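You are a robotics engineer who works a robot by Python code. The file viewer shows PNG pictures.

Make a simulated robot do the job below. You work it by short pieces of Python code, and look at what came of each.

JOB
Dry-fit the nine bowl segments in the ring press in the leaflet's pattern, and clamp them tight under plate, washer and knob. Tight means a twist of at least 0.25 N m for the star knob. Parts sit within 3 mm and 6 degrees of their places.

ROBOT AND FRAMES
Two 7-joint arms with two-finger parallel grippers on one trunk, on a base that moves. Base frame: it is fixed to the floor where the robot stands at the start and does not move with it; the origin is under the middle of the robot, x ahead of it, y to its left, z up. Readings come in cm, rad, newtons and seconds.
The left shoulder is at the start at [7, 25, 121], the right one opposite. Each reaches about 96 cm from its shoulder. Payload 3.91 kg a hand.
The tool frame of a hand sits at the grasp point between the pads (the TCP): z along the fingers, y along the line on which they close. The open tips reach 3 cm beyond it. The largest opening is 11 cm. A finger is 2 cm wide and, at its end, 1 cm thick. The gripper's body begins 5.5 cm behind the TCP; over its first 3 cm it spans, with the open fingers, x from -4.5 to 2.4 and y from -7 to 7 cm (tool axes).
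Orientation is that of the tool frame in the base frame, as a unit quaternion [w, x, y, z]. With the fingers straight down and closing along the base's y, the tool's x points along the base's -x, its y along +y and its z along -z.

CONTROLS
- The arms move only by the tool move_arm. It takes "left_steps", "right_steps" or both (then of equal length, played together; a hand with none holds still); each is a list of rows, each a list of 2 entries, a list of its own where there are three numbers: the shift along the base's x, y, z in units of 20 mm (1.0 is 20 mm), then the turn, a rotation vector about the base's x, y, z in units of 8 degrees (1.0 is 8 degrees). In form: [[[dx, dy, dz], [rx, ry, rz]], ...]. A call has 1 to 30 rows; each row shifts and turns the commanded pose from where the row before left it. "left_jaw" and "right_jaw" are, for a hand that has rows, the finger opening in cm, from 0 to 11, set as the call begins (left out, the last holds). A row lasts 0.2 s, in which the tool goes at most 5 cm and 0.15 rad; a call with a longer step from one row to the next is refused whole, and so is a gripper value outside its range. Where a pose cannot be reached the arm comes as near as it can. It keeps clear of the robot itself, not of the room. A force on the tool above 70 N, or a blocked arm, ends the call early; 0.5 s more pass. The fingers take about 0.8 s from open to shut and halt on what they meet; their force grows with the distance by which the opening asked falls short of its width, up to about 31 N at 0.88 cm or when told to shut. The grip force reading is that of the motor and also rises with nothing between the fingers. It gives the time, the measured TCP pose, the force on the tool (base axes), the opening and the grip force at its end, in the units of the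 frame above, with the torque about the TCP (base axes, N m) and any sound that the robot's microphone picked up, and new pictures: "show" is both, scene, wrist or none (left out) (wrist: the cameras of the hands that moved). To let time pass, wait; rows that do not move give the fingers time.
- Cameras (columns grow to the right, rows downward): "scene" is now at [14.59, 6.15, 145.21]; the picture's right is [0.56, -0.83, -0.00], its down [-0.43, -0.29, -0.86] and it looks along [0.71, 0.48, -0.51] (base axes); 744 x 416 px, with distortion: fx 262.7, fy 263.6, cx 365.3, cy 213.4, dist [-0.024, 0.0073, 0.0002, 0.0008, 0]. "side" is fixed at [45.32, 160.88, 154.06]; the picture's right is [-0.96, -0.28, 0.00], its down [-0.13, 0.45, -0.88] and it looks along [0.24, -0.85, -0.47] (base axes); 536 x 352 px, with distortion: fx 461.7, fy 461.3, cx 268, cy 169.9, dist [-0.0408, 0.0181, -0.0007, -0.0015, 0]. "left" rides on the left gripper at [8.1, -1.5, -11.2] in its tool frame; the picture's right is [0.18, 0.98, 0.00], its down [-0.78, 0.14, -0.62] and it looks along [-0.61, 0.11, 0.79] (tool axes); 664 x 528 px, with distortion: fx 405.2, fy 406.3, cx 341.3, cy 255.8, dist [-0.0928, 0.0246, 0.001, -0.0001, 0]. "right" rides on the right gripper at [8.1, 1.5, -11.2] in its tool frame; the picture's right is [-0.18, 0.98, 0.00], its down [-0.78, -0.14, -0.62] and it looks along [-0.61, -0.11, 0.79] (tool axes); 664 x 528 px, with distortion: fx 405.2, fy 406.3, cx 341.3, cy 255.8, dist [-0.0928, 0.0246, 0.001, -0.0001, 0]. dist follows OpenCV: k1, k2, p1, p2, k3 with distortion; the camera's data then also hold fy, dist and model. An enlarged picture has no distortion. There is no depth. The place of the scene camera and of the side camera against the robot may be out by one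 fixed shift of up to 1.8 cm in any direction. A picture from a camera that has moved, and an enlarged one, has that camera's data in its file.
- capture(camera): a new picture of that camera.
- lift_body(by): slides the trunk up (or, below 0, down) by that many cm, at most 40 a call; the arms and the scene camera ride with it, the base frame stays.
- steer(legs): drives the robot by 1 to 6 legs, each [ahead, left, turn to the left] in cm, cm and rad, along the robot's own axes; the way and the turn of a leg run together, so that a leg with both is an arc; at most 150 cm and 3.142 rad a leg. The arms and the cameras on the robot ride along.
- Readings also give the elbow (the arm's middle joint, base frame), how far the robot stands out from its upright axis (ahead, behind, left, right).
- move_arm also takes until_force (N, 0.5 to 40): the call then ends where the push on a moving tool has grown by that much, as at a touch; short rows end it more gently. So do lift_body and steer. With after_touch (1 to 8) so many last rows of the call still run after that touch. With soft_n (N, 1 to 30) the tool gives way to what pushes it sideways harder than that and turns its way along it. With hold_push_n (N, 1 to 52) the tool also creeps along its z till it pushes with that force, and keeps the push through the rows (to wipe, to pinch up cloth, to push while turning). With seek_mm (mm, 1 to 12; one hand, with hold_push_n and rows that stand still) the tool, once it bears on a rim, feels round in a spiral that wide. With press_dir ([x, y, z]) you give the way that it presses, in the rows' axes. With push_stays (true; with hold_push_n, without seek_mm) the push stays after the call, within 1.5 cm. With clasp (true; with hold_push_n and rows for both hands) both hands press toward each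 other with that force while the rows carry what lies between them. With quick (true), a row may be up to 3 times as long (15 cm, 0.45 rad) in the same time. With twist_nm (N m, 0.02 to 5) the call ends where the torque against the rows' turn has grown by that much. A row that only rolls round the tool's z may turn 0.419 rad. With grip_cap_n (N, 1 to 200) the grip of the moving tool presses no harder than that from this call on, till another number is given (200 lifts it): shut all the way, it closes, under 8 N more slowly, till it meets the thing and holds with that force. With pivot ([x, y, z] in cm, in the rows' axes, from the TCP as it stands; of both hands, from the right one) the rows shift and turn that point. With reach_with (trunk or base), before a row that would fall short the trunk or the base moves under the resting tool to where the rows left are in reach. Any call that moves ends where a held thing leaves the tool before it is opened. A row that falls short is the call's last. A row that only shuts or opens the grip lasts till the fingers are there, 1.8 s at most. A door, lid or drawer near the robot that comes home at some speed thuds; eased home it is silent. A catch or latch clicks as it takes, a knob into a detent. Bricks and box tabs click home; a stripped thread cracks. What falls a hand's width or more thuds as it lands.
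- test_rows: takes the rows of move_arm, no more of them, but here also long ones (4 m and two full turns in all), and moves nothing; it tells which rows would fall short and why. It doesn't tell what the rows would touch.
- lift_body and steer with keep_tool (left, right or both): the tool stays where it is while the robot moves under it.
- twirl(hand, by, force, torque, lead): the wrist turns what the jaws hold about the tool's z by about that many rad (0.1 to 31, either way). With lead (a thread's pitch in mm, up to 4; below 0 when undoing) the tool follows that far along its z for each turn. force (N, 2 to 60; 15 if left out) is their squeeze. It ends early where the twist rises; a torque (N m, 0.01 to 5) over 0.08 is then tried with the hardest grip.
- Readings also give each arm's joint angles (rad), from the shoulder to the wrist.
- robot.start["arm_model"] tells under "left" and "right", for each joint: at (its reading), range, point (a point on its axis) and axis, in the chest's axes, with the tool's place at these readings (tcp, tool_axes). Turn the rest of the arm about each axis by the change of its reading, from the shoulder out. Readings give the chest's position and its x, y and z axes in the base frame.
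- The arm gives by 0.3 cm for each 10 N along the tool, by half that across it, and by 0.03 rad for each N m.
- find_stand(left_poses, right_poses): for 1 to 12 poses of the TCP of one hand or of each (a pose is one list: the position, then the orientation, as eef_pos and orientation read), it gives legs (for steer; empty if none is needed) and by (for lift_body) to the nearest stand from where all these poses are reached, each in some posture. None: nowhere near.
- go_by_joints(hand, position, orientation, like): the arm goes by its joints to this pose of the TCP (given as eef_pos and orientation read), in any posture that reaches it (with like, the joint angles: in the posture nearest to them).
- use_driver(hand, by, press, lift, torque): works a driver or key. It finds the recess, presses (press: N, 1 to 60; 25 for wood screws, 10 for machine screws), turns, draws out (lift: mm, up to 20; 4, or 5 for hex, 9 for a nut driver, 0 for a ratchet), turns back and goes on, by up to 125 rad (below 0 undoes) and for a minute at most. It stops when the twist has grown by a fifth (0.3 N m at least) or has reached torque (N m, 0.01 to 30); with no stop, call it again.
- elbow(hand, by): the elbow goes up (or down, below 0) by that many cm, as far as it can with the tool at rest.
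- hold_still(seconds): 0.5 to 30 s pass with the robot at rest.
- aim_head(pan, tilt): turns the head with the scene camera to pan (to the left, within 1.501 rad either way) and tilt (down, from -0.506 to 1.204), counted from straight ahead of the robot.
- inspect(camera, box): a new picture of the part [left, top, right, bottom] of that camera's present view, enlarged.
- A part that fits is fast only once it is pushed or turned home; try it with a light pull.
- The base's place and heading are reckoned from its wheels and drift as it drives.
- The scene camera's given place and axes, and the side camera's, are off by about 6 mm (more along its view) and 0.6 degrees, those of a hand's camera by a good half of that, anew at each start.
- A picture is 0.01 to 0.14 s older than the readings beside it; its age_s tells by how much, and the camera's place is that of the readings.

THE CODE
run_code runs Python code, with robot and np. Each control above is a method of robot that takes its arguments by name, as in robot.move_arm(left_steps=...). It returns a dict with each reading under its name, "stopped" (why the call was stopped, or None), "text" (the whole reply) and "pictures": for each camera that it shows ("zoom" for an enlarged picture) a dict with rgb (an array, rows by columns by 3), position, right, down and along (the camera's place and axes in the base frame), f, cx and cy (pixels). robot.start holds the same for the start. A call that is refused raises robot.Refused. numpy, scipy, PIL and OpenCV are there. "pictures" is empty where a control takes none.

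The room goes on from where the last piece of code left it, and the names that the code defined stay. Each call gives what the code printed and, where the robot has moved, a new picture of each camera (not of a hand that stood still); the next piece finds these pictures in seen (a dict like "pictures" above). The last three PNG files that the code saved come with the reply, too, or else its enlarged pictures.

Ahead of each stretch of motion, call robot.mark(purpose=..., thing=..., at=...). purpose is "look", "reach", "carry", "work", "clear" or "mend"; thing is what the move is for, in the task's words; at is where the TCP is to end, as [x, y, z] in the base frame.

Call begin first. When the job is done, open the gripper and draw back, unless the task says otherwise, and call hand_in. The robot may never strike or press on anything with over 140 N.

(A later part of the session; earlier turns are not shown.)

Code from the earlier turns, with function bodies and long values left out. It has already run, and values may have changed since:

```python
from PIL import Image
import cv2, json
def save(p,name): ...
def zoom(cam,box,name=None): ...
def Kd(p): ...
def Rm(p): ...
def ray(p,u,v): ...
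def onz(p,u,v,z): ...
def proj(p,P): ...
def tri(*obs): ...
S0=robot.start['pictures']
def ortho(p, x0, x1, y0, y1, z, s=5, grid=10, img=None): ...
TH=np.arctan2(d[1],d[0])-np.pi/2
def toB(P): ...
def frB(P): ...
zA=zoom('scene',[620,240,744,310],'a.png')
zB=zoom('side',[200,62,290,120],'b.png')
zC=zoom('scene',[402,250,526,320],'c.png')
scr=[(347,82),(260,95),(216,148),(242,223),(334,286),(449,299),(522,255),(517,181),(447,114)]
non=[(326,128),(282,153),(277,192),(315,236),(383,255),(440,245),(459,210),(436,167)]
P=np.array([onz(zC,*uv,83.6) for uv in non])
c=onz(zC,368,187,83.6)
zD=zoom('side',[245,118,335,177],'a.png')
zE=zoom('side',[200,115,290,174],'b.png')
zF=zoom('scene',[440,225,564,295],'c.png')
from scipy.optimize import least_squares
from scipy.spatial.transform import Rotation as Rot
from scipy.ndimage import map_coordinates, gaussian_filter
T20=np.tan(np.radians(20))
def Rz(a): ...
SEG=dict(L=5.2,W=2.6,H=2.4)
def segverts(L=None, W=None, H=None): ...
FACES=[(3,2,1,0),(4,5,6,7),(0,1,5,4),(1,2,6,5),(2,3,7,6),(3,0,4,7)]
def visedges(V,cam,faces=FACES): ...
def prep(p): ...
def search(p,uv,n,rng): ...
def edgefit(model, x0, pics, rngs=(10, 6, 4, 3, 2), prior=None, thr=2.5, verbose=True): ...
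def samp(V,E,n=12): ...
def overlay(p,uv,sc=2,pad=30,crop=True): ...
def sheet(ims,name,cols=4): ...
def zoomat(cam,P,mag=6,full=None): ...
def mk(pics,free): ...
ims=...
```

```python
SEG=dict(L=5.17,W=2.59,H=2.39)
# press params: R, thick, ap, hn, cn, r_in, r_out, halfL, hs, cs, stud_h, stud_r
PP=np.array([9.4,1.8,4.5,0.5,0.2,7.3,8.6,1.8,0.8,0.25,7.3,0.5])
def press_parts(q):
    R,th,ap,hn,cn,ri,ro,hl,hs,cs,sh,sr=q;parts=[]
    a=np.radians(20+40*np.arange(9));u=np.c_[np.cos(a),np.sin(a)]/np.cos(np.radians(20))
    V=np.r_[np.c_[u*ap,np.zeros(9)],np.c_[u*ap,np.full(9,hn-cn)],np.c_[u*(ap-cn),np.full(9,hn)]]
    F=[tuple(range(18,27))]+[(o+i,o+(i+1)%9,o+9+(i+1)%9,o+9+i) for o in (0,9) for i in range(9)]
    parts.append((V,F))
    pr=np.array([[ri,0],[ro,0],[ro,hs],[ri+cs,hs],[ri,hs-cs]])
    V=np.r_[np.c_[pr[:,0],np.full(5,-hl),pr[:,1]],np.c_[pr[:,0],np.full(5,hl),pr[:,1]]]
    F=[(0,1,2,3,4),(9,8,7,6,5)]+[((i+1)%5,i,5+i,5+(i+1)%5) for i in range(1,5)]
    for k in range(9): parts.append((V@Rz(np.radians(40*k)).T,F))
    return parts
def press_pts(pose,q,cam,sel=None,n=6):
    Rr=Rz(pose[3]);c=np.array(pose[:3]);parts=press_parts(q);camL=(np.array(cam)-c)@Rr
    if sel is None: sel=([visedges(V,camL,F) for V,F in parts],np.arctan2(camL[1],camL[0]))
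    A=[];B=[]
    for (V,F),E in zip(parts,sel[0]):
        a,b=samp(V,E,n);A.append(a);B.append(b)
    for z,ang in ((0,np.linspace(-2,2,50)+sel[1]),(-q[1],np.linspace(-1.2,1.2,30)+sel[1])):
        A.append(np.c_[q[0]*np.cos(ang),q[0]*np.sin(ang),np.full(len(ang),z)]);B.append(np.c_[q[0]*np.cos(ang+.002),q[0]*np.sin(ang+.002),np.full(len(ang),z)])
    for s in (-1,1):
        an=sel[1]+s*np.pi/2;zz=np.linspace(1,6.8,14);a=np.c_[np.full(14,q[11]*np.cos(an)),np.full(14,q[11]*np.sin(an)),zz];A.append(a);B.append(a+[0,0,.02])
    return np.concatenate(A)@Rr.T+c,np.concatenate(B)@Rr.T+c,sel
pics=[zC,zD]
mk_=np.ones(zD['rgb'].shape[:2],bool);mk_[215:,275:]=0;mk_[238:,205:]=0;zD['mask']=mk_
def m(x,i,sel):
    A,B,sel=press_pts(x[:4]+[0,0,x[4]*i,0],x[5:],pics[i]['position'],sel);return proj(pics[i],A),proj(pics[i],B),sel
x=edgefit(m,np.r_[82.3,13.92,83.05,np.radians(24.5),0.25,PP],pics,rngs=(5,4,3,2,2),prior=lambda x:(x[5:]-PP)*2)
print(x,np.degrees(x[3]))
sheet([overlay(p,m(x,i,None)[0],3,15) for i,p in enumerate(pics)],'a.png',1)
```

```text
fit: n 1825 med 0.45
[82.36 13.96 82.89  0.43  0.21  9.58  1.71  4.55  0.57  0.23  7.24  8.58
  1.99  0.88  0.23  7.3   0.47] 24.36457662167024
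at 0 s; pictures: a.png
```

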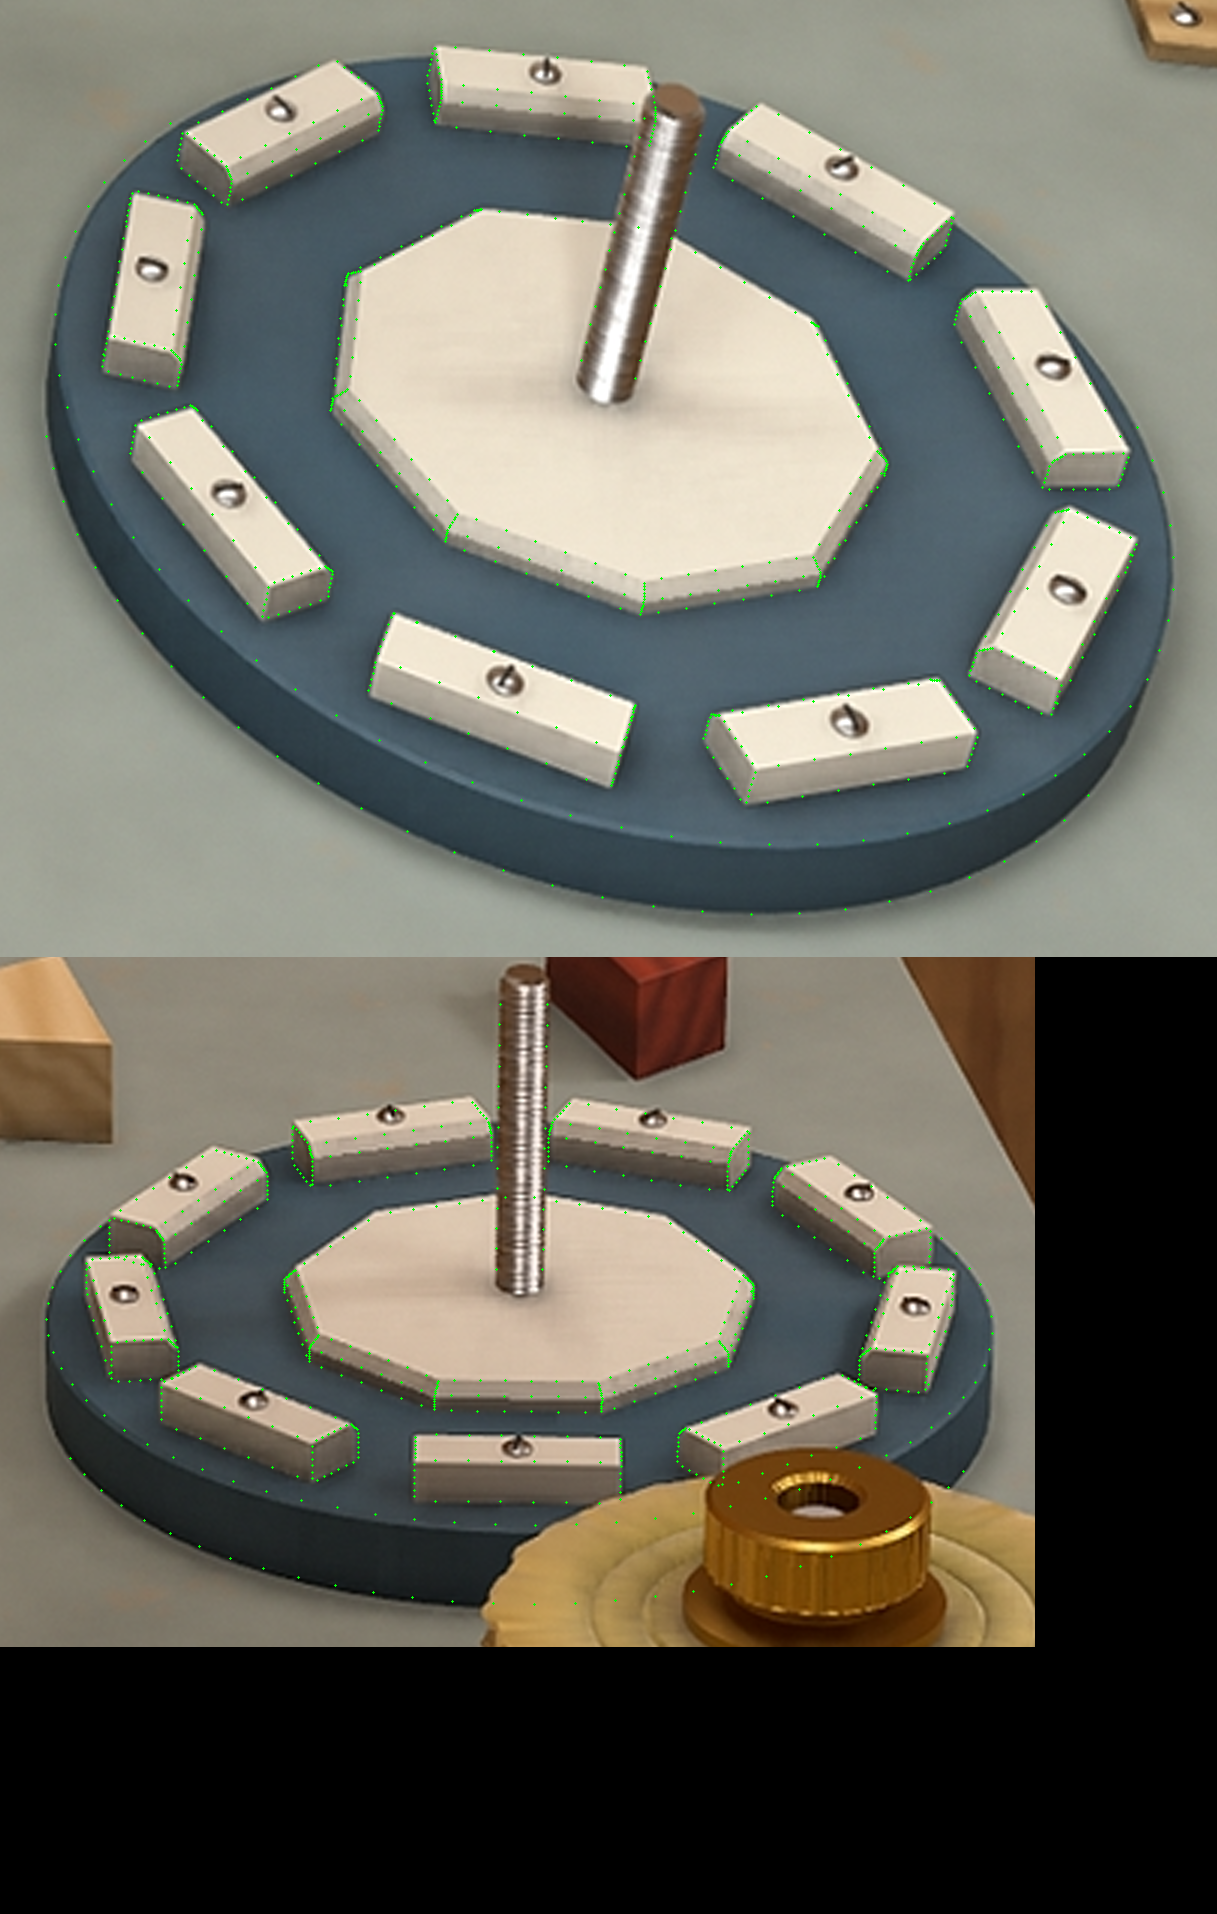

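```python
PP=x[5:].copy(); PRESS0=x[:4].copy()
def fitseg(pics,x0,zfix=None,dz=None,rngs=(10,6,4,3,2),verbose=False):
    dz=dz or [0]*len(pics)
    def model(x,i,sel):
        V=segverts()@Rz(x[3]).T+x[:3]+[0,0,dz[i]]
        sel=sel or visedges(V,pics[i]['position']);A,B=samp(V,sel);return proj(pics[i],A),proj(pics[i],B),sel
    x=edgefit(model,x0,pics,rngs=rngs,prior=(None if zfix is None else lambda x:np.array([(x[2]-zfix)*30]*20)),verbose=verbose)
    sc=0
    for i,p in enumerate(pics):
        A,B,_=model(x,i,None);d=B-A;d/=np.linalg.norm(d,axis=1)[:,None];q,s=search(p,A,np.c_[-d[:,1],d[:,0]],1.5);sc+=np.minimum(s,20).mean()
    return x,sc,[overlay(p,model(x,i,None)[0],2,15) for i,p in enumerate(pics)]
def findseg(p,c,z):
    best=None
    for a in range(0,360,20):
        r=fitseg([p],[c[0],c[1],z,np.radians(a)],z,rngs=(12,8,4,2))
        if best is None or r[1]>best[1]: best=r
    return best
SEG0={};ims=[]
for n,cam,uv in [('L1','side',(265,248.5)),('L2','scene',(474.5,242.5)),('L3','scene',(507.5,271.5)),('R1','scene',(455,244)),('R2','scene',(527,305.5)),('R3','scene',(562,293)),('D1','scene',(393.5,257.5)),('D2','side',(270.5,280))]:
    z=81.13 if cam=='scene' else 81.38
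    c=onz(S0[cam],*uv,z+1.2);p=zoomat(cam,c,6,S0[cam]);x,sc,im=findseg(p,c,z);SEG0[n]=x;ims+=im
    print(n,toB(x[:3]),round(np.degrees(x[3]-TH)%360,1),round(sc,1))
x,sc,im=fitseg([zA],np.r_[frB([96.3,-94.7,81.13]),np.radians(-102)+TH],81.13);SEG0['D3']=x;ims+=im;print('D3',toB(x[:3]),np.degrees(x[3]-TH)%360,sc)
sheet(ims,'a.png',3)
zw=zoom('right',[130,0,400,240],'b.png')
zk=zoom('side',[130,258,220,317],'c.png')
```

```text
L1 [95.01 36.38 81.38] 313.5 19.0
L2 [103.74 -29.71  81.13] 27.3 15.9
L3 [ 88.82 -37.46  81.13] 185.6 17.3
R1 [101.88 -21.8   81.13] 252.6 20.0
R2 [ 74.81 -39.47  81.13] 13.8 18.3
R3 [ 81.6  -51.49  81.13] 204.0 18.9
D1 [90.11  1.01 81.13] 49.4 18.2
D2 [95.97 47.85 81.38] 199.3 18.7
D3 [ 96.26 -94.76  81.13] 258.7202869389497 15.96108101665803
at 0 s; pictures: a.png, b.png, c.png
```

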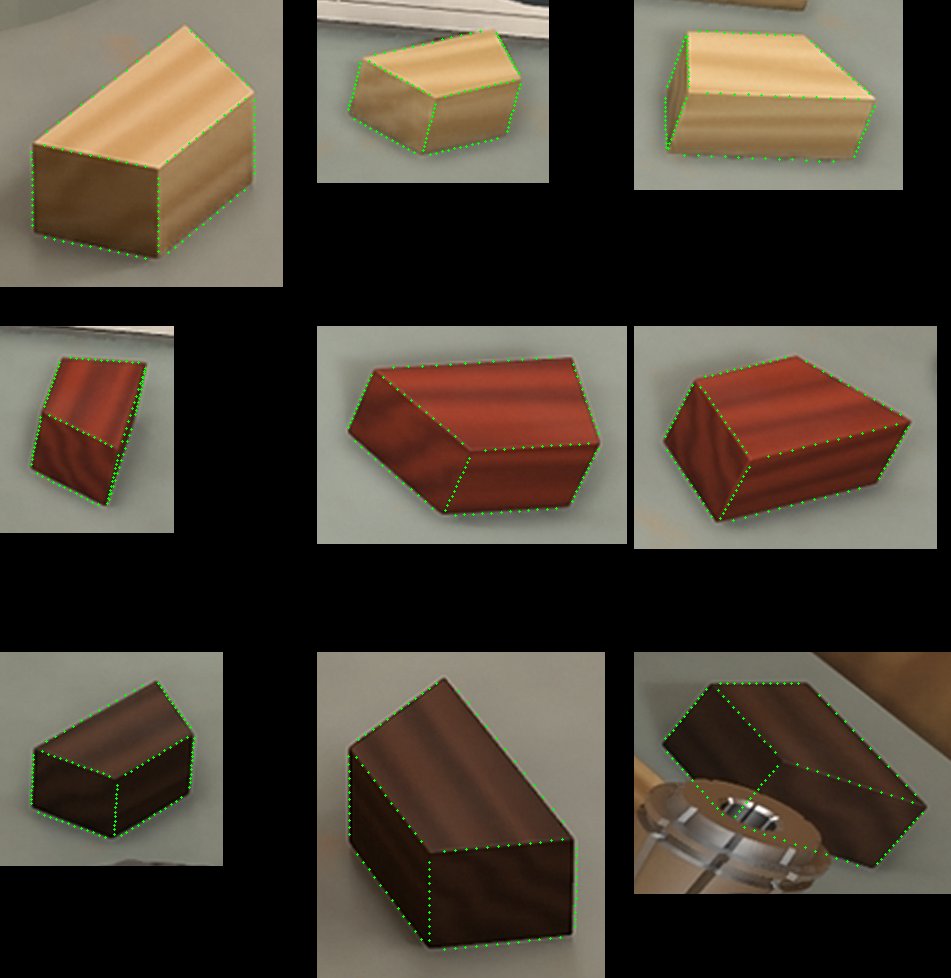

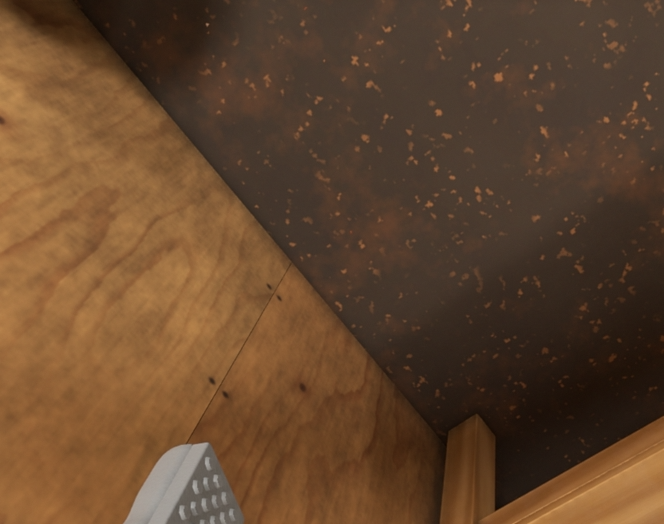

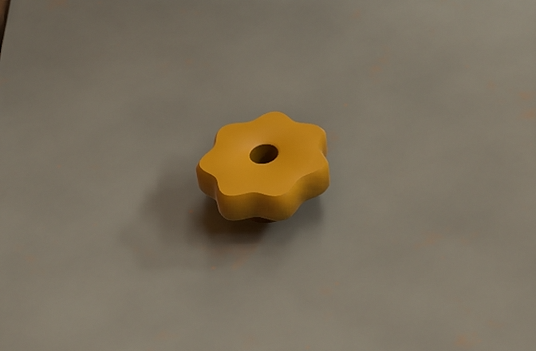

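```python
for uv in [(80,5),(291,262),(444,441),(447,433),(477,415),(496,438)]: print('wall',toB(onz(zw,*uv,0)))
zs2=zoom('side',[320,85,480,215],'a.png')
zp=zoom('side',[200,192,290,251],'b.png')
zh=zoom('scene',[265,170,385,275],'c.png')
for z in (83.5,84,84.5): print('knob',toB(onz(zk,263.5,153.5,z)), [np.linalg.norm(onz(zk,*uv,z)-onz(zk,263.5,153.5,z)).round(2) for uv in [(199,162),(222,193),(280,193),(326,166),(322,129),(277,112),(224,127)]])
```

```text
wall [ -2.4  -99.26   0.  ]
wall [ 35.08 -99.95   0.  ]
wall [ 71.44 -99.79  -0.  ]
wall [ 70.51 -98.46   0.  ]
wall [ 70.65 -92.43   0.  ]
wall [ 75.94 -92.35   0.  ]
knob [117.26  46.75  83.5 ] [np.float64(2.39), np.float64(2.42), np.float64(2.35), np.float64(2.57), np.float64(2.42), np.float64(2.33), np.float64(2.31)]
knob [117.2   47.33  84.  ] [np.float64(2.38), np.float64(2.41), np.float64(2.33), np.float64(2.55), np.float64(2.4), np.float64(2.31), np.float64(2.29)]
knob [117.13  47.9   84.5 ] [np.float64(2.36), np.float64(2.39), np.float64(2.32), np.float64(2.53), np.float64(2.38), np.float64(2.29), np.float64(2.28)]
at 0 s; pictures: a.png, b.png, c.png
```

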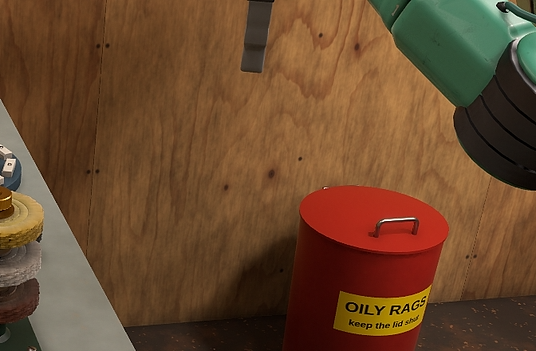

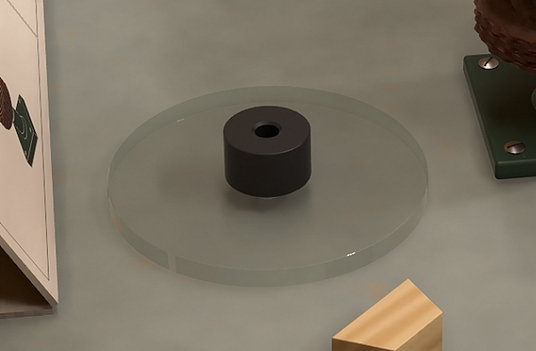

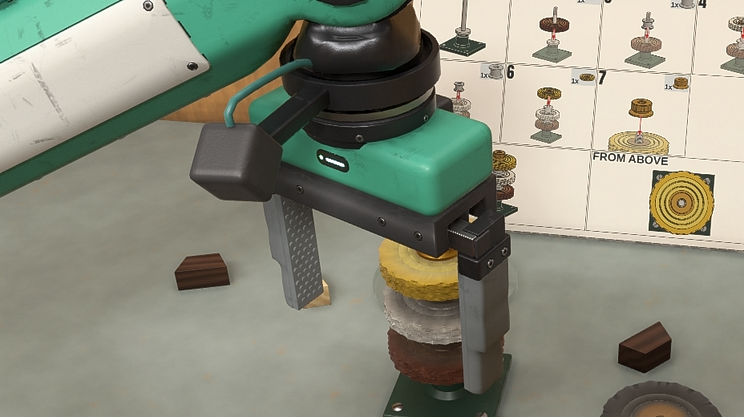

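```python
for a,b in [((212,380),(98,171)),((226,395),(88,171))]:
    X,e=tri((zw,*a),(zs2,*b));print(toB(X),e)
for uv in [(125,327),(285,315),(530,296)]: print(toB(onz(zs2,*uv,0)))
for z in (84,84.5):print('hub top',toB(onz(zp,266.5,129.5,z)),np.linalg.norm(onz(zp,223,131,z)-onz(zp,311,131,z)),np.linalg.norm(onz(zp,252,129.5,z)-onz(zp,281,129.5,z)))
print('plate',toB(onz(zp,267,287,81.38)),toB(onz(zp,267,100,81.38)),np.linalg.norm(onz(zp,108,185,81.8)-onz(zp,428,185,81.8)))
print('arbor top',toB(tri((S0['left'],446,346),(S0['side'],299.5,156.5))[0]))
print('leaflet foot',toB(onz(S0['side'],209,243,81.38)),toB(onz(S0['scene'],432,235,81.13)))
print('leaflet top', toB(tri((S0['scene'],668,173.5),(S0['side'],165.5,35))[0]))
def Rtool(yaw): return Rz(yaw)@np.diag([-1.,1,-1])
def quat(R): q=Rot.from_matrix(R).as_quat(); return [q[3],q[0],q[1],q[2]]
def Rq(q): return Rot.from_quat([q[1],q[2],q[3],q[0]]).as_matrix()
def poseB(a,l,z,yaw): return [float(v) for v in list(frB([a,l,z]))+quat(Rtool(np.radians(yaw)+TH))]
print(toB(PRESS0[:3]))
print(robot.find_stand(left_poses=[poseB(117.2,47.3,85.5,0),poseB(80.7,-21.6,95,0)])['text'])
print(robot.find_stand(right_poses=[poseB(96.3,-94.8,85.5,-11),poseB(80.7,-21.6,95,0)])['text'])
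print(robot.test_rows(left_steps=[[[10,0,-5],[0,0,0]]]))
```

```text
[ 34.18 -98.77  42.45] [0.63, 0.63]
[ 36.27 -98.87  42.49] [0.7, 0.7]
[  23.82 -103.54    0.  ]
[ -14.88 -103.      0.  ]
[ -76.8 -102.4    0. ]
hub top [98.83 21.74 84.  ] 4.057507574352903 1.3382990110407758
hub top [98.89 22.49 84.5 ] 4.028550198001524 1.3287479190407674
plate [99.76 30.2  81.38] [98.18 15.21 81.38] 14.75515780559144
arbor top [82.62 18.15 97.76]
leaflet foot [109.03  29.99  81.38] [108.56 -13.51  81.13]
leaflet top [123.04 -97.3  108.4 ]
[ 80.68 -21.64  82.89]
legs: [[37.5, 30.0, 0.0]]
by: 0.0
legs: [[60.0, -7.5, 0.0], [0.0, 0.0, 0.262]]
by: 0.0
{'stopped': None, 'text': 'every row is in reach', 'every row is in reach': '', 'pictures': {}}
at 0 s; pictures: scene, side
```

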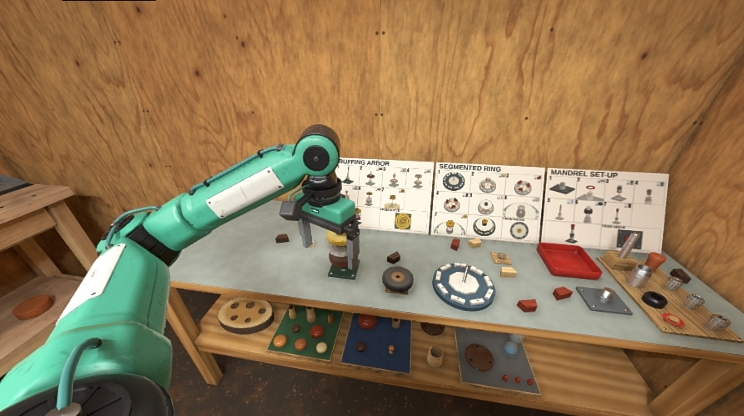

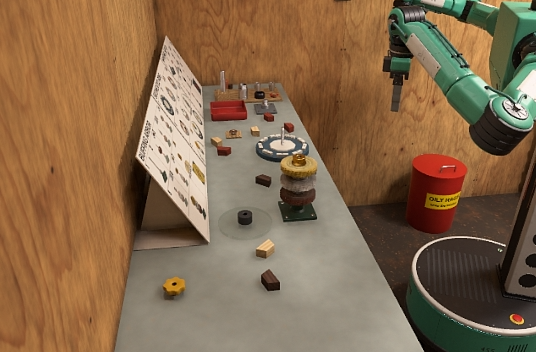

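```python
st=robot.start
def tool(r,h): return np.array(r[h+'_eef_pos'],float),Rq(r[h+'_orientation'])
def fingerpts(gap):
    P=[]
    for s in (-1,1):
        for xx in (-1,1): P+=[[xx,s*gap/2,z] for z in np.linspace(-5,3,17)]
        P+=[[xx,s*gap/2,3] for xx in np.linspace(-1,1,9)]+[[xx,s*(gap/2+1),3] for xx in np.linspace(-1,1,9)]
    return np.array(P)
t,R=tool(st,'left');zf=zoom('scene',[275,200,399,270])
t2,R2=tool(st,'right');zg=zoom('side',[360,62,450,121])
sheet([overlay(zf,proj(zf,fingerpts(11)@R.T+t),2,50),overlay(zg,proj(zg,fingerpts(11)@R.T+t),2,50)],'a.png')
sheet([overlay(S0['left'],proj(S0['left'],fingerpts(11)@R.T+t),2,40),overlay(S0['right'],proj(S0['right'],fingerpts(11)@R2.T+t2),2,40)],'b.png',1)
AM={h:{k:np.array(v) for k,v in st['arm_model'][h].items()} for h in ('left','right')}
def fk(h,q):
    M=AM[h];R=np.eye(3);t=np.zeros(3);pts=[];ax=[]
    for i in range(7):
        p=R@M['point'][i]+t;a=R@M['axis'][i];pts.append(p);ax.append(a)
        Ri=cv2.Rodrigues(a/np.linalg.norm(a)*(q[i]-M['at'][i]))[0];R=Ri@R;t=Ri@(t-p)+p
    return R@M['tcp']+t,R@M['tool_axes'].T,np.array(pts),np.array(ax)
for h in AM:
    P=AM[h]['point'];print(np.linalg.norm(P[3]-P[1]),np.linalg.norm(P[5]-P[3]),np.linalg.norm(AM[h]['tcp']-P[5]))
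    print(fk(h,st[h+'_joint angles'])[0]@np.array(st['chest axes'])+st['chest position'],st[h+'_eef_pos'])
```

```text
40.05027964946062 37.052025585654555 19.000213156699058
[ 44.66  36.27 112.88] [44.97, 36.29, 112.64]
40.04335899996403 37.05270570417226 19.000213156699058
[ 46.96 -41.   110.18] [47.31, -41.07, 110.0]
at 0 s; pictures: a.png, b.png
```

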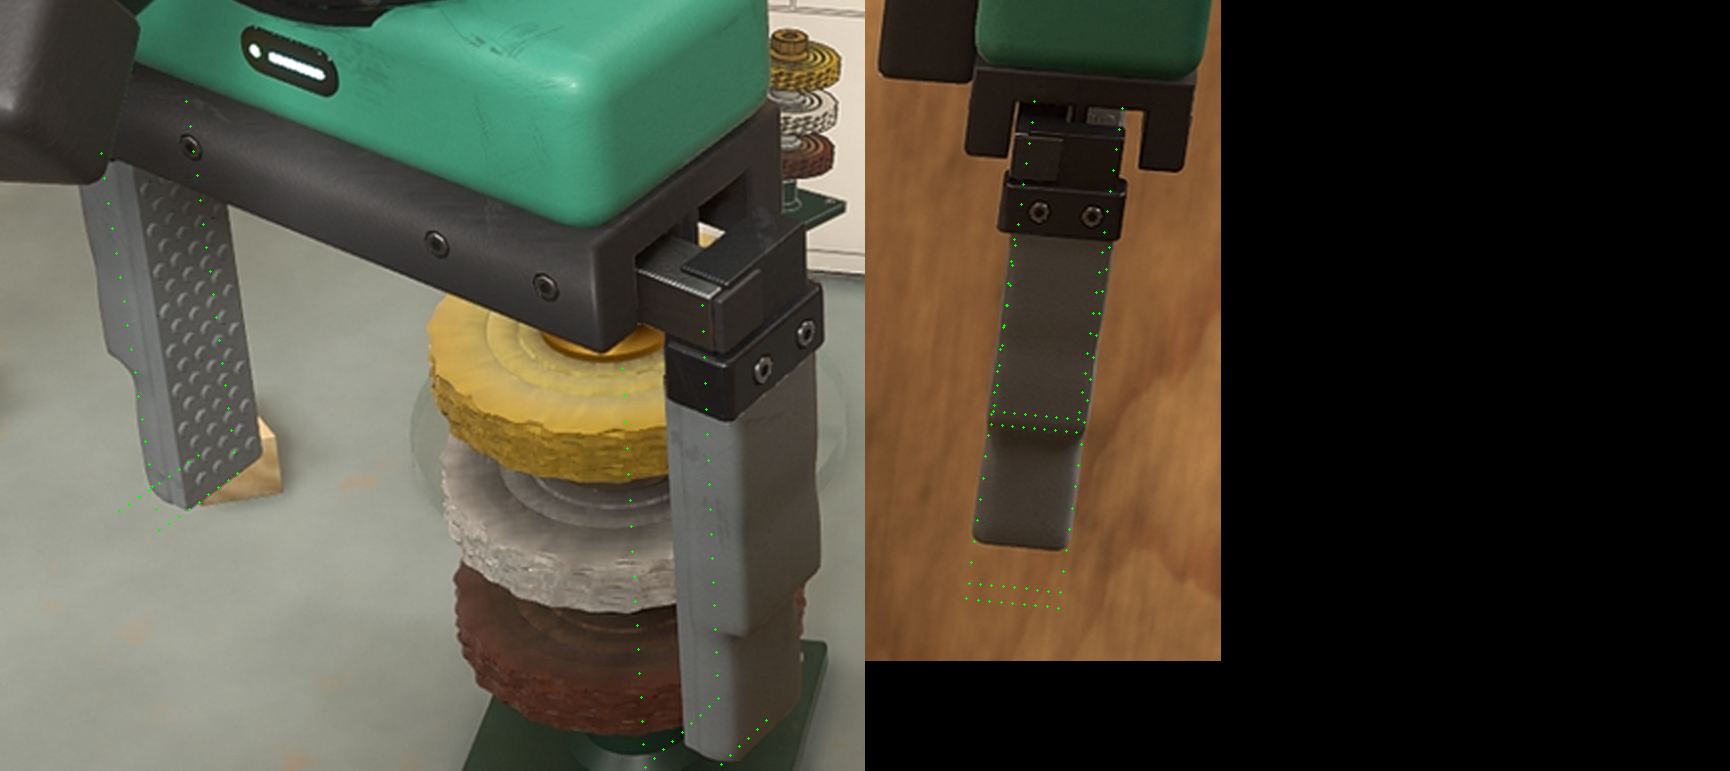

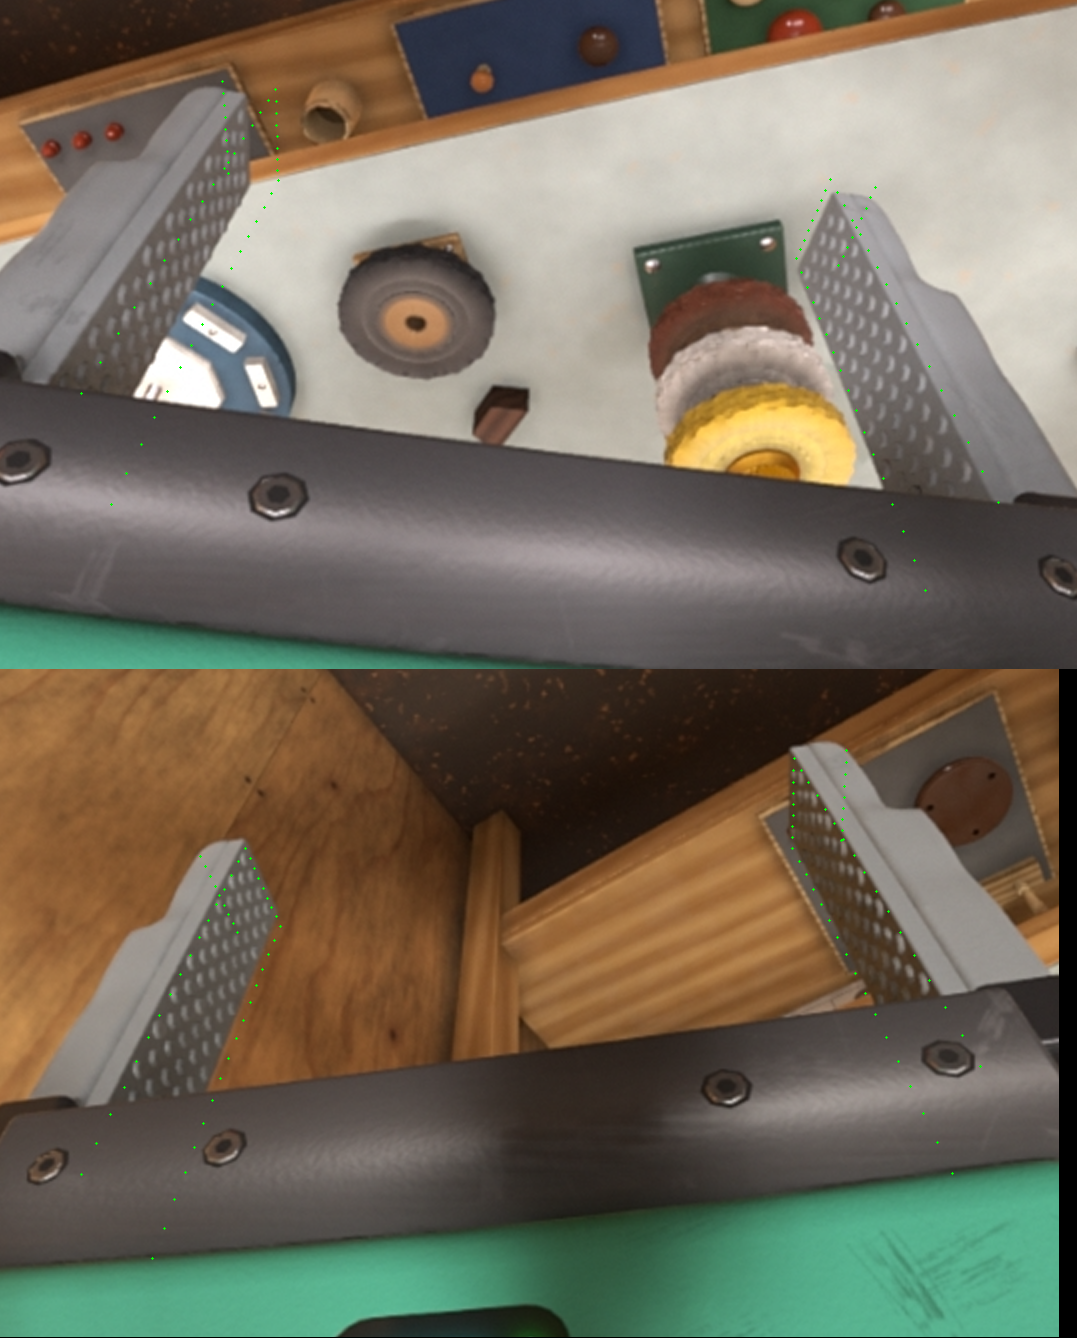

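```python
g=frB([38,-20,0]);th=TH-0.003
d=Rz(-th/2-0.003)@(g-[0,0.16,0])/np.sinc(th/2/np.pi);print(d)
endL=g+Rz(TH)@np.array([45,36.2,112.6])
robot.mark(purpose='reach',thing='bowl segments at the ring press',at=[float(v) for v in endL])
r=robot.steer(legs=[[float(d[0]),float(d[1]),float(th)]]);print(r['stopped'])
robot.mark(purpose='look',thing='ring press',at=[float(v) for v in r['left_eef_pos']])
r=robot.aim_head(pan=0,tilt=1.03);print(r['text']);last=r
```

```text
[ 41.66 -11.74   0.  ]
None
time: 4.6
left_eef_pos: [68.97, 49.0, 112.72]
left_orientation: [0.0, -0.212, 0.977, 0.0]
left_contact_force: [-0.3, 0.0, -0.3]
left_ft_torque: [-0.03, -0.02, 0.0]
left_finger_gap: 11.0
left_finger_force: 0.1
left_joint angles: [1.168, 1.183, -0.766, 2.136, 1.674, -2.011, 0.915]
left_elbow: [38.0, 62.82, 115.65]
right_eef_pos: [103.02, -20.46, 110.06]
right_orientation: [-0.002, -0.211, 0.977, 0.0]
right_contact_force: [0.2, -0.6, -0.1]
right_ft_torque: [0.01, 0.02, 0.02]
right_finger_gap: 11.0
right_finger_force: 0.1
right_joint angles: [1.459, 1.323, -1.213, 2.04, -1.482, 1.805, -2.417]
right_elbow: [86.41, -52.47, 120.26]
trunk travel left (down, up): [-64.5, 29.5]
robot x, y, heading: [43.23, -2.85, 0.424]
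stands out: [52.8, 29.0, 69.9, 71.0]
chest position: [43.43, -2.39, 120.91]
chest axes: [[0.9102, 0.4143, -0.0029], [-0.4143, 0.9102, 0.0001], [0.0027, 0.0011, 1.0]]
head pan, tilt: [-0.002, 1.031]
at 5 s; pictures: scene, right, left, side
```

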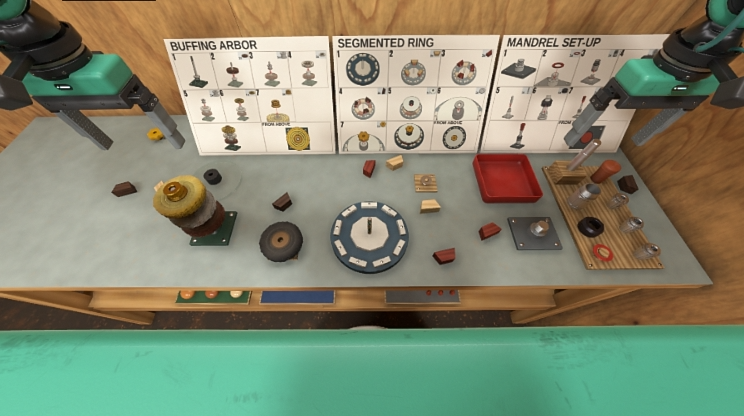

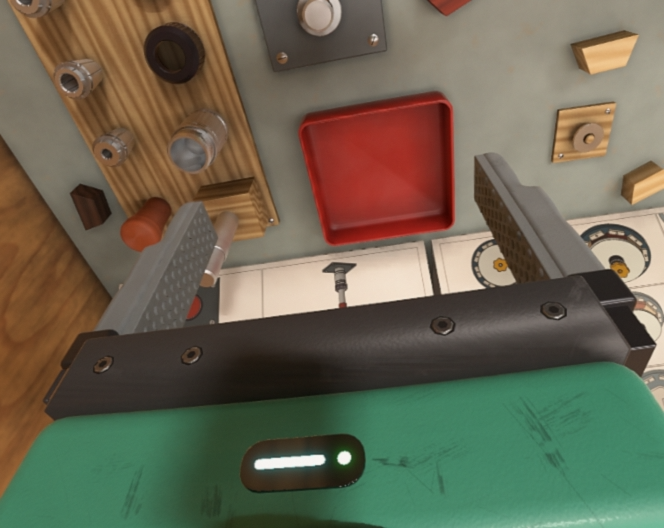

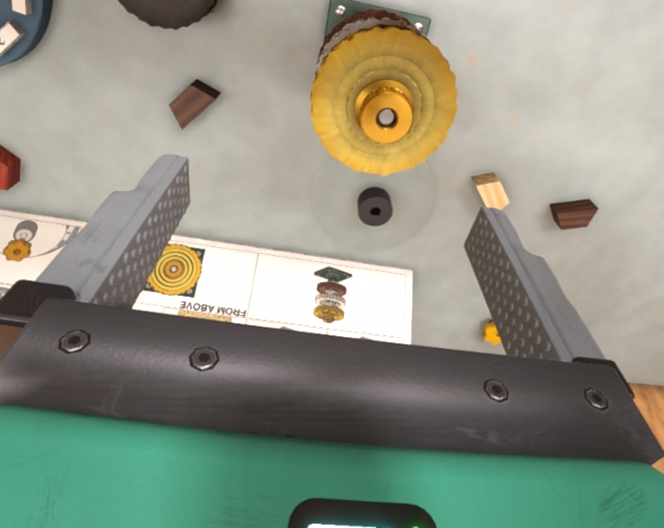

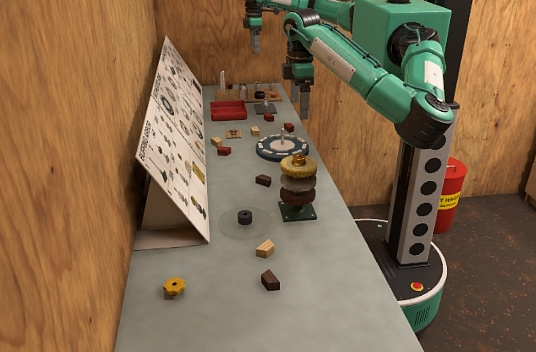

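```python
S1=dict(seen)
FZ={'left':[zoom('left',[60,140,270,307]),zoom('left',[420,195,630,362])],'right':[zoom('right',[80,185,290,352]),zoom('right',[430,135,640,302])]}
sheet([p['rgb'] for h in FZ for p in FZ[h]],'a.png',2)
SZ={'left':zoom('scene',[60,88,195,164]),'right':zoom('scene',[555,86,690,162])}
sheet([p['rgb'] for p in SZ.values()],'b.png',2)
zoom('scene',[335,52,500,125],'c.png')
```

```text
at 5 s; pictures: a.png, b.png, c.png
```

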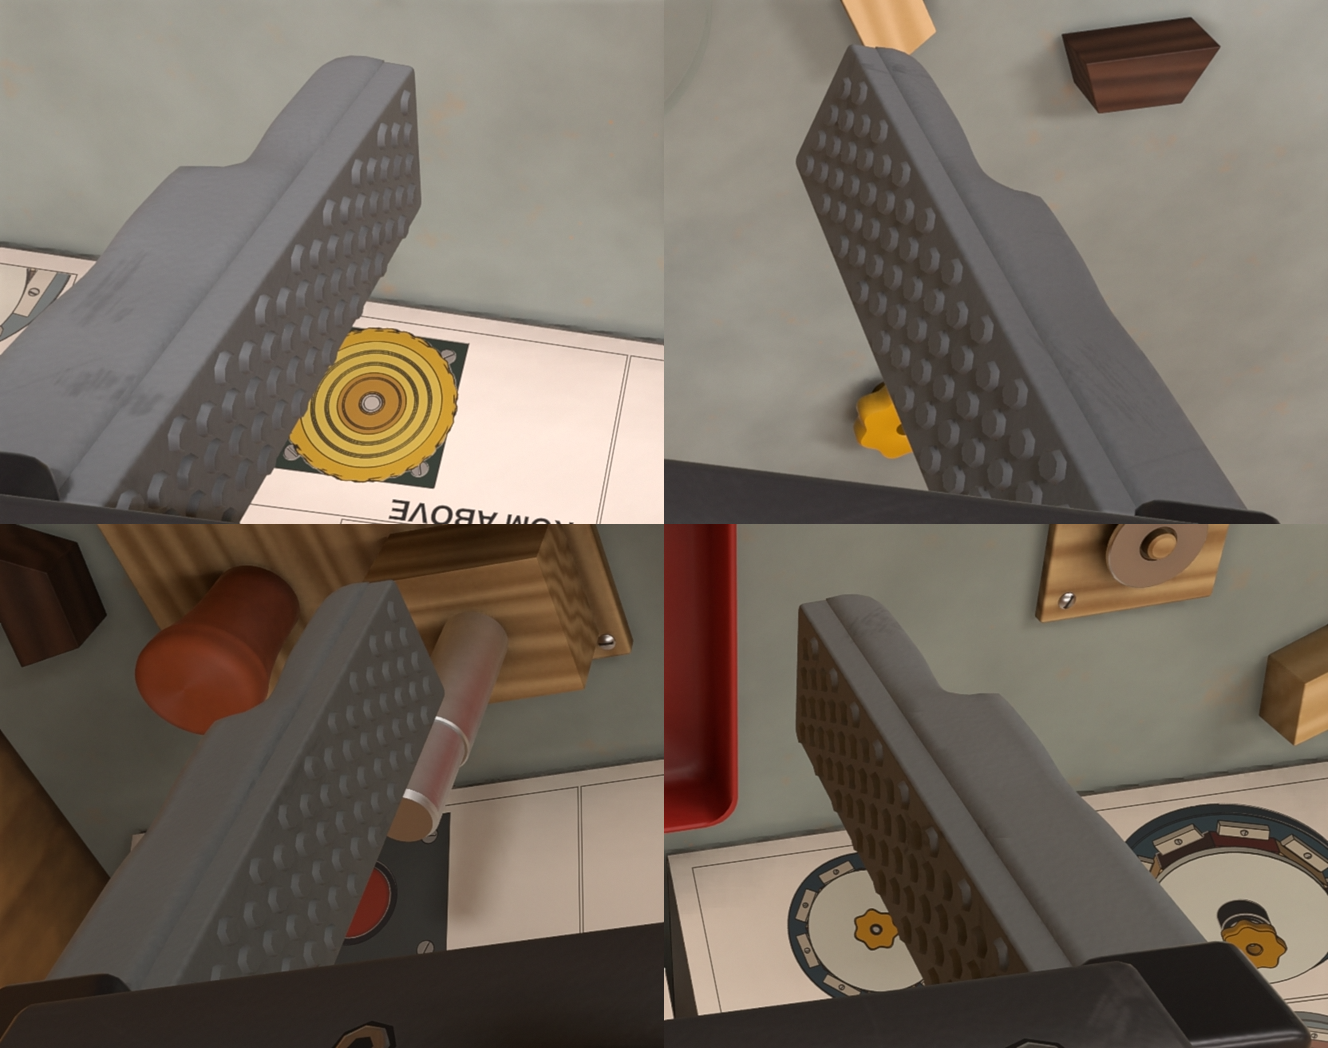

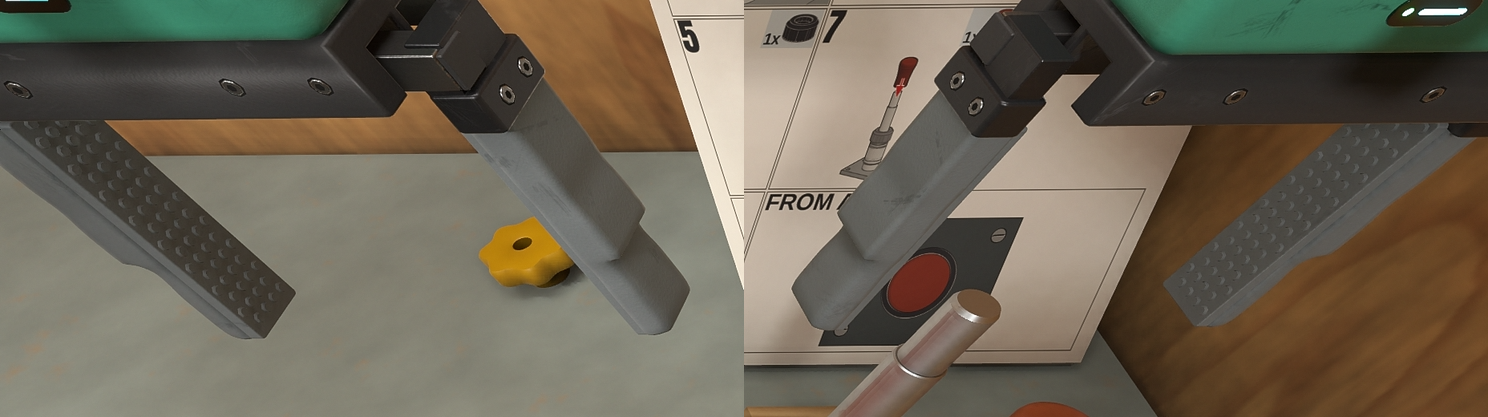

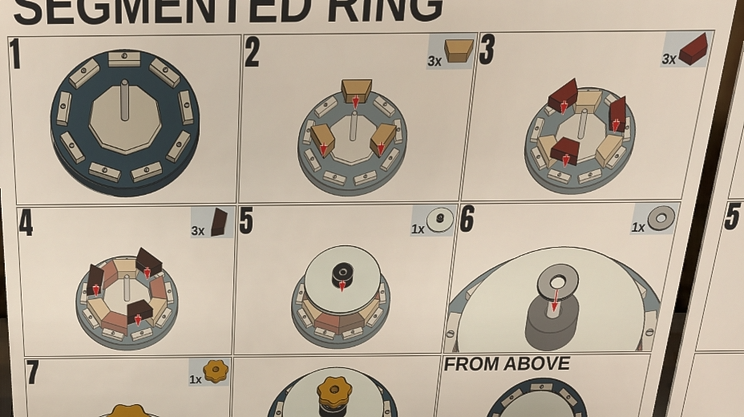

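```python
CAL={c:np.zeros(6) for c in ('left','right','scene','side')}
def corr(p,cam,c=None):
    c=CAL[cam] if c is None else c
    if 'rgb' in p: prep(p)
    q=dict(p);R=Rm(p);R2=cv2.Rodrigues(np.array(c[3:],float))[0]@R
    q['position']=np.array(p['position'])+R.T@c[:3];q['right'],q['down'],q['along']=R2;return q
def lite(p): return {k:v for k,v in p.items() if k not in('rgb','_g','mask')}
def finger_edges(gap,which,zmin=-2.5):
    A=[];B=[]
    for s,parts in which:
        y=s*gap/2
        if 'n' in parts: a=np.array([[1,y,z] for z in np.linspace(zmin,2.8,25)]);A.append(a);B.append(a+[0,0,.02])
        if 'f' in parts: a=np.array([[-1,y,z] for z in np.linspace(max(zmin,-1.5),2.8,25)]);A.append(a);B.append(a+[0,0,.02])
        if 't' in parts: a=np.array([[x,y,3] for x in np.linspace(-.8,.8,20)]);A.append(a);B.append(a+[.02,0,0])
        if 'e' in parts: a=np.array([[1,y+s*d,3] for d in np.linspace(.06,.3,8)]);A.append(a);B.append(a+[0,.02,0])
    return np.concatenate(A),np.concatenate(B)
def match(p,cam,obj,A,B,t,R,rngs=(14,8,5,3,2),sig=(1,1,1,.02,.02,.1),shift=None,wt=1.):
    # A,B local edge points; t,R first guess of the object's pose
    pc=corr(p,cam);sig=np.array(sig);x0=np.zeros(6)
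    if shift is not None: x0[:3]=shift
    def model(x,i,sel):
        Rr=R@cv2.Rodrigues(x[3:].copy())[0];return proj(pc,A@Rr.T+t+x[:3]),proj(pc,B@Rr.T+t+x[:3]),1
    x=edgefit(model,x0,[pc],rngs=rngs,prior=lambda x:(x-x0)/sig*.5,verbose=False)
    a,b,_=model(x,0,1);d=b-a;d/=np.linalg.norm(d,axis=1)[:,None]+1e-12;n=np.c_[-d[:,1],d[:,0]]
    q,s=search(pc,a,n,2.5);e=np.abs(((q-a)*n).sum(1));k=(s>3)&(e<1.8)
    if 'mask' in p: k&=map_coordinates(p['mask'].astype(float),[a[:,1],a[:,0]],order=0)>0
    return dict(cam=cam,p=lite(p),obj=obj,A=A[k],q=q[k],n=n[k],t=t,R=R,frac=k.mean(),im=overlay(p,a[k] if k.any() else a,1,25),x=x,wt=wt)
def coarse(p,cam,A,B,t,R,rad):
    # best 2-D picture shift of the edge model, returned as a 3-D shift
    pc=corr(p,cam);a=proj(pc,A@R.T+t);d=proj(pc,B@R.T+t)-a;d/=np.linalg.norm(d,axis=1)[:,None]+1e-12;n=np.c_[-d[:,1],d[:,0]]
    g=gaussian_filter(prep(p),(1.2,1.2,0));gy,gx=np.gradient(g,axis=(0,1));H,W=g.shape[:2]
    dep=((A@R.T+t).mean(0)-pc['position'])@pc['along'];rp=int(rad*p['f']/dep);best=(-1,0,0)
    if len(a)>300: a=a[::len(a)//300+1];n=n[::len(n)//300+1]
    dus=np.arange(-rp,rp+1,2)
    for dv in dus:
        u=np.round(a[None,:,0]+dus[:,None]).astype(int);v=np.round(a[None,:,1]+dv+0*dus[:,None]).astype(int);ok=(u>=0)&(u<W)&(v>=0)&(v<H);u=u.clip(0,W-1);v=v.clip(0,H-1)
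        s=(np.minimum(np.linalg.norm(gx[v,u]*n[None,:,0,None]+gy[v,u]*n[None,:,1,None],axis=-1),5)*ok).sum(1)-.5*(np.minimum(np.linalg.norm(gx[v,u]*n[None,:,1,None]-gy[v,u]*n[None,:,0,None],axis=-1),5)*ok).sum(1)
        if s.max()>best[0]: best=(s.max(),dus[s.argmax()],dv)
    return (pc['right']*best[1]+pc['down']*best[2])*dep/p['f']
def obs_seg(p,cam,name,x,rad=1.5,wt=1.):
    R=Rz(x[3]);t=np.array(x[:3]);V=segverts();A,B=samp(V,visedges(V,(corr(p,cam)['position']-t)@R))
    return match(p,cam,name,A,B,t,R,shift=coarse(p,cam,A,B,t,R,rad),wt=wt)
def obs_press(p,cam,x,rad=1.5,wt=1.,keep=None):
    R=Rz(x[3]);t=np.array(x[:3]);A,B,_=press_pts([0,0,0,0],PP,(corr(p,cam)['position']-t)@R,n=4)
    if keep is not None: k=keep(A@R.T+t);A=A[k];B=B[k]
    return match(p,cam,'press',A,B,t,R,shift=coarse(p,cam,A,B,t,R,rad),rngs=(5,3,2,2),wt=wt)
OBS=[]
for h in FZ:
    t,R=tool(last,h)
    for p,s in zip(FZ[h],(-1,1)):
        A,B=finger_edges(11,[(s,'nfte')]);OBS.append(match(p,h,'finger',A,B,t,R,shift=coarse(p,h,A,B,t,R,.8),sig=(1,1,1,.02,.02,.02)))
for h,s in (('left',1),('right',-1)):
    t,R=tool(last,h);A,B=finger_edges(11,[(s,'nfte'),(-s,'ne')]);OBS.append(match(SZ[h],'scene','finger',A,B,t,R,shift=coarse(SZ[h],'scene',A,B,t,R,2.5),sig=(2,2,2,.02,.02,.02)))
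sheet([o['im'] for o in OBS],'a.png',3);print([(round(o['frac'],2),o['x'][:3]) for o in OBS])
n0=len(OBS)
for cam,names in (('scene',['L2','L3','R1','R2','R3','D1','D2','D3']),('left',['L1','D1','D2']),('right',['L3','D3'])):
    for n in names:
        p=zoomat(cam,SEG0[n][:3]+[0,0,1.2],6 if cam=='scene' else 4,S1[cam]);OBS.append(obs_seg(p,cam,n,SEG0[n],3.5));print(cam,n,OBS[-1]['frac'].round(2),OBS[-1]['x'])
p=zoomat('scene',PRESS0[:3],4.3,S1['scene']);OBS.append(obs_press(p,'scene',PRESS0,3));print(OBS[-1]['frac'],OBS[-1]['x'])
sheet([o['im'] for o in OBS[n0:-1]],'b.png',5);sheet([OBS[-1]['im']],'c.png')
```

```text
[(np.float64(0.95), array([ 0.27, -0.39,  0.06])), (np.float64(0.97), array([0.06, 0.06, 0.21])), (np.float64(1.0), array([ 0.57, -0.13, -1.03])), (np.float64(1.0), array([ 0.34,  0.36, -1.07])), (np.float64(0.98), array([-0.2 , -0.07, -0.03])), (np.float64(0.99), array([ 0.82, -0.51,  0.42]))]
scene L2 1.0 [-0.18  0.19 -0.79 -0.01 -0.   -0.01]
scene L3 0.95 [-0.18  0.06 -0.79  0.01  0.01  0.01]
scene R1 0.97 [ 0.04  0.31 -1.05  0.02 -0.01 -0.  ]
scene R2 0.96 [-0.27 -0.1  -0.74 -0.01  0.   -0.02]
scene R3 0.94 [-0.24 -0.1  -0.73  0.02 -0.   -0.01]
scene D1 0.94 [-0.22  0.38 -0.93 -0.01 -0.   -0.03]
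scene D2 0.96 [-0.57 -0.1  -1.75  0.    0.01  0.  ]
scene D3 0.98 [-0.33 -0.02 -0.66  0.01 -0.02  0.02]
left L1 0.8 [-0.04 -0.3  -1.02  0.01  0.01  0.01]
left D1 1.0 [-0.12  0.3  -0.61 -0.01 -0.   -0.04]
left D2 0.96 [ 0.08 -0.1  -1.2  -0.    0.01 -0.01]
right L3 0.95 [-0.51  0.65 -1.83 -0.01  0.    0.  ]
right D3 0.97 [-1.08  0.61 -1.98  0.01 -0.01  0.01]
0.9245562130177515 [-0.47  0.   -0.43 -0.01 -0.    0.  ]
at 5 s; pictures: a.png, b.png, c.png
```

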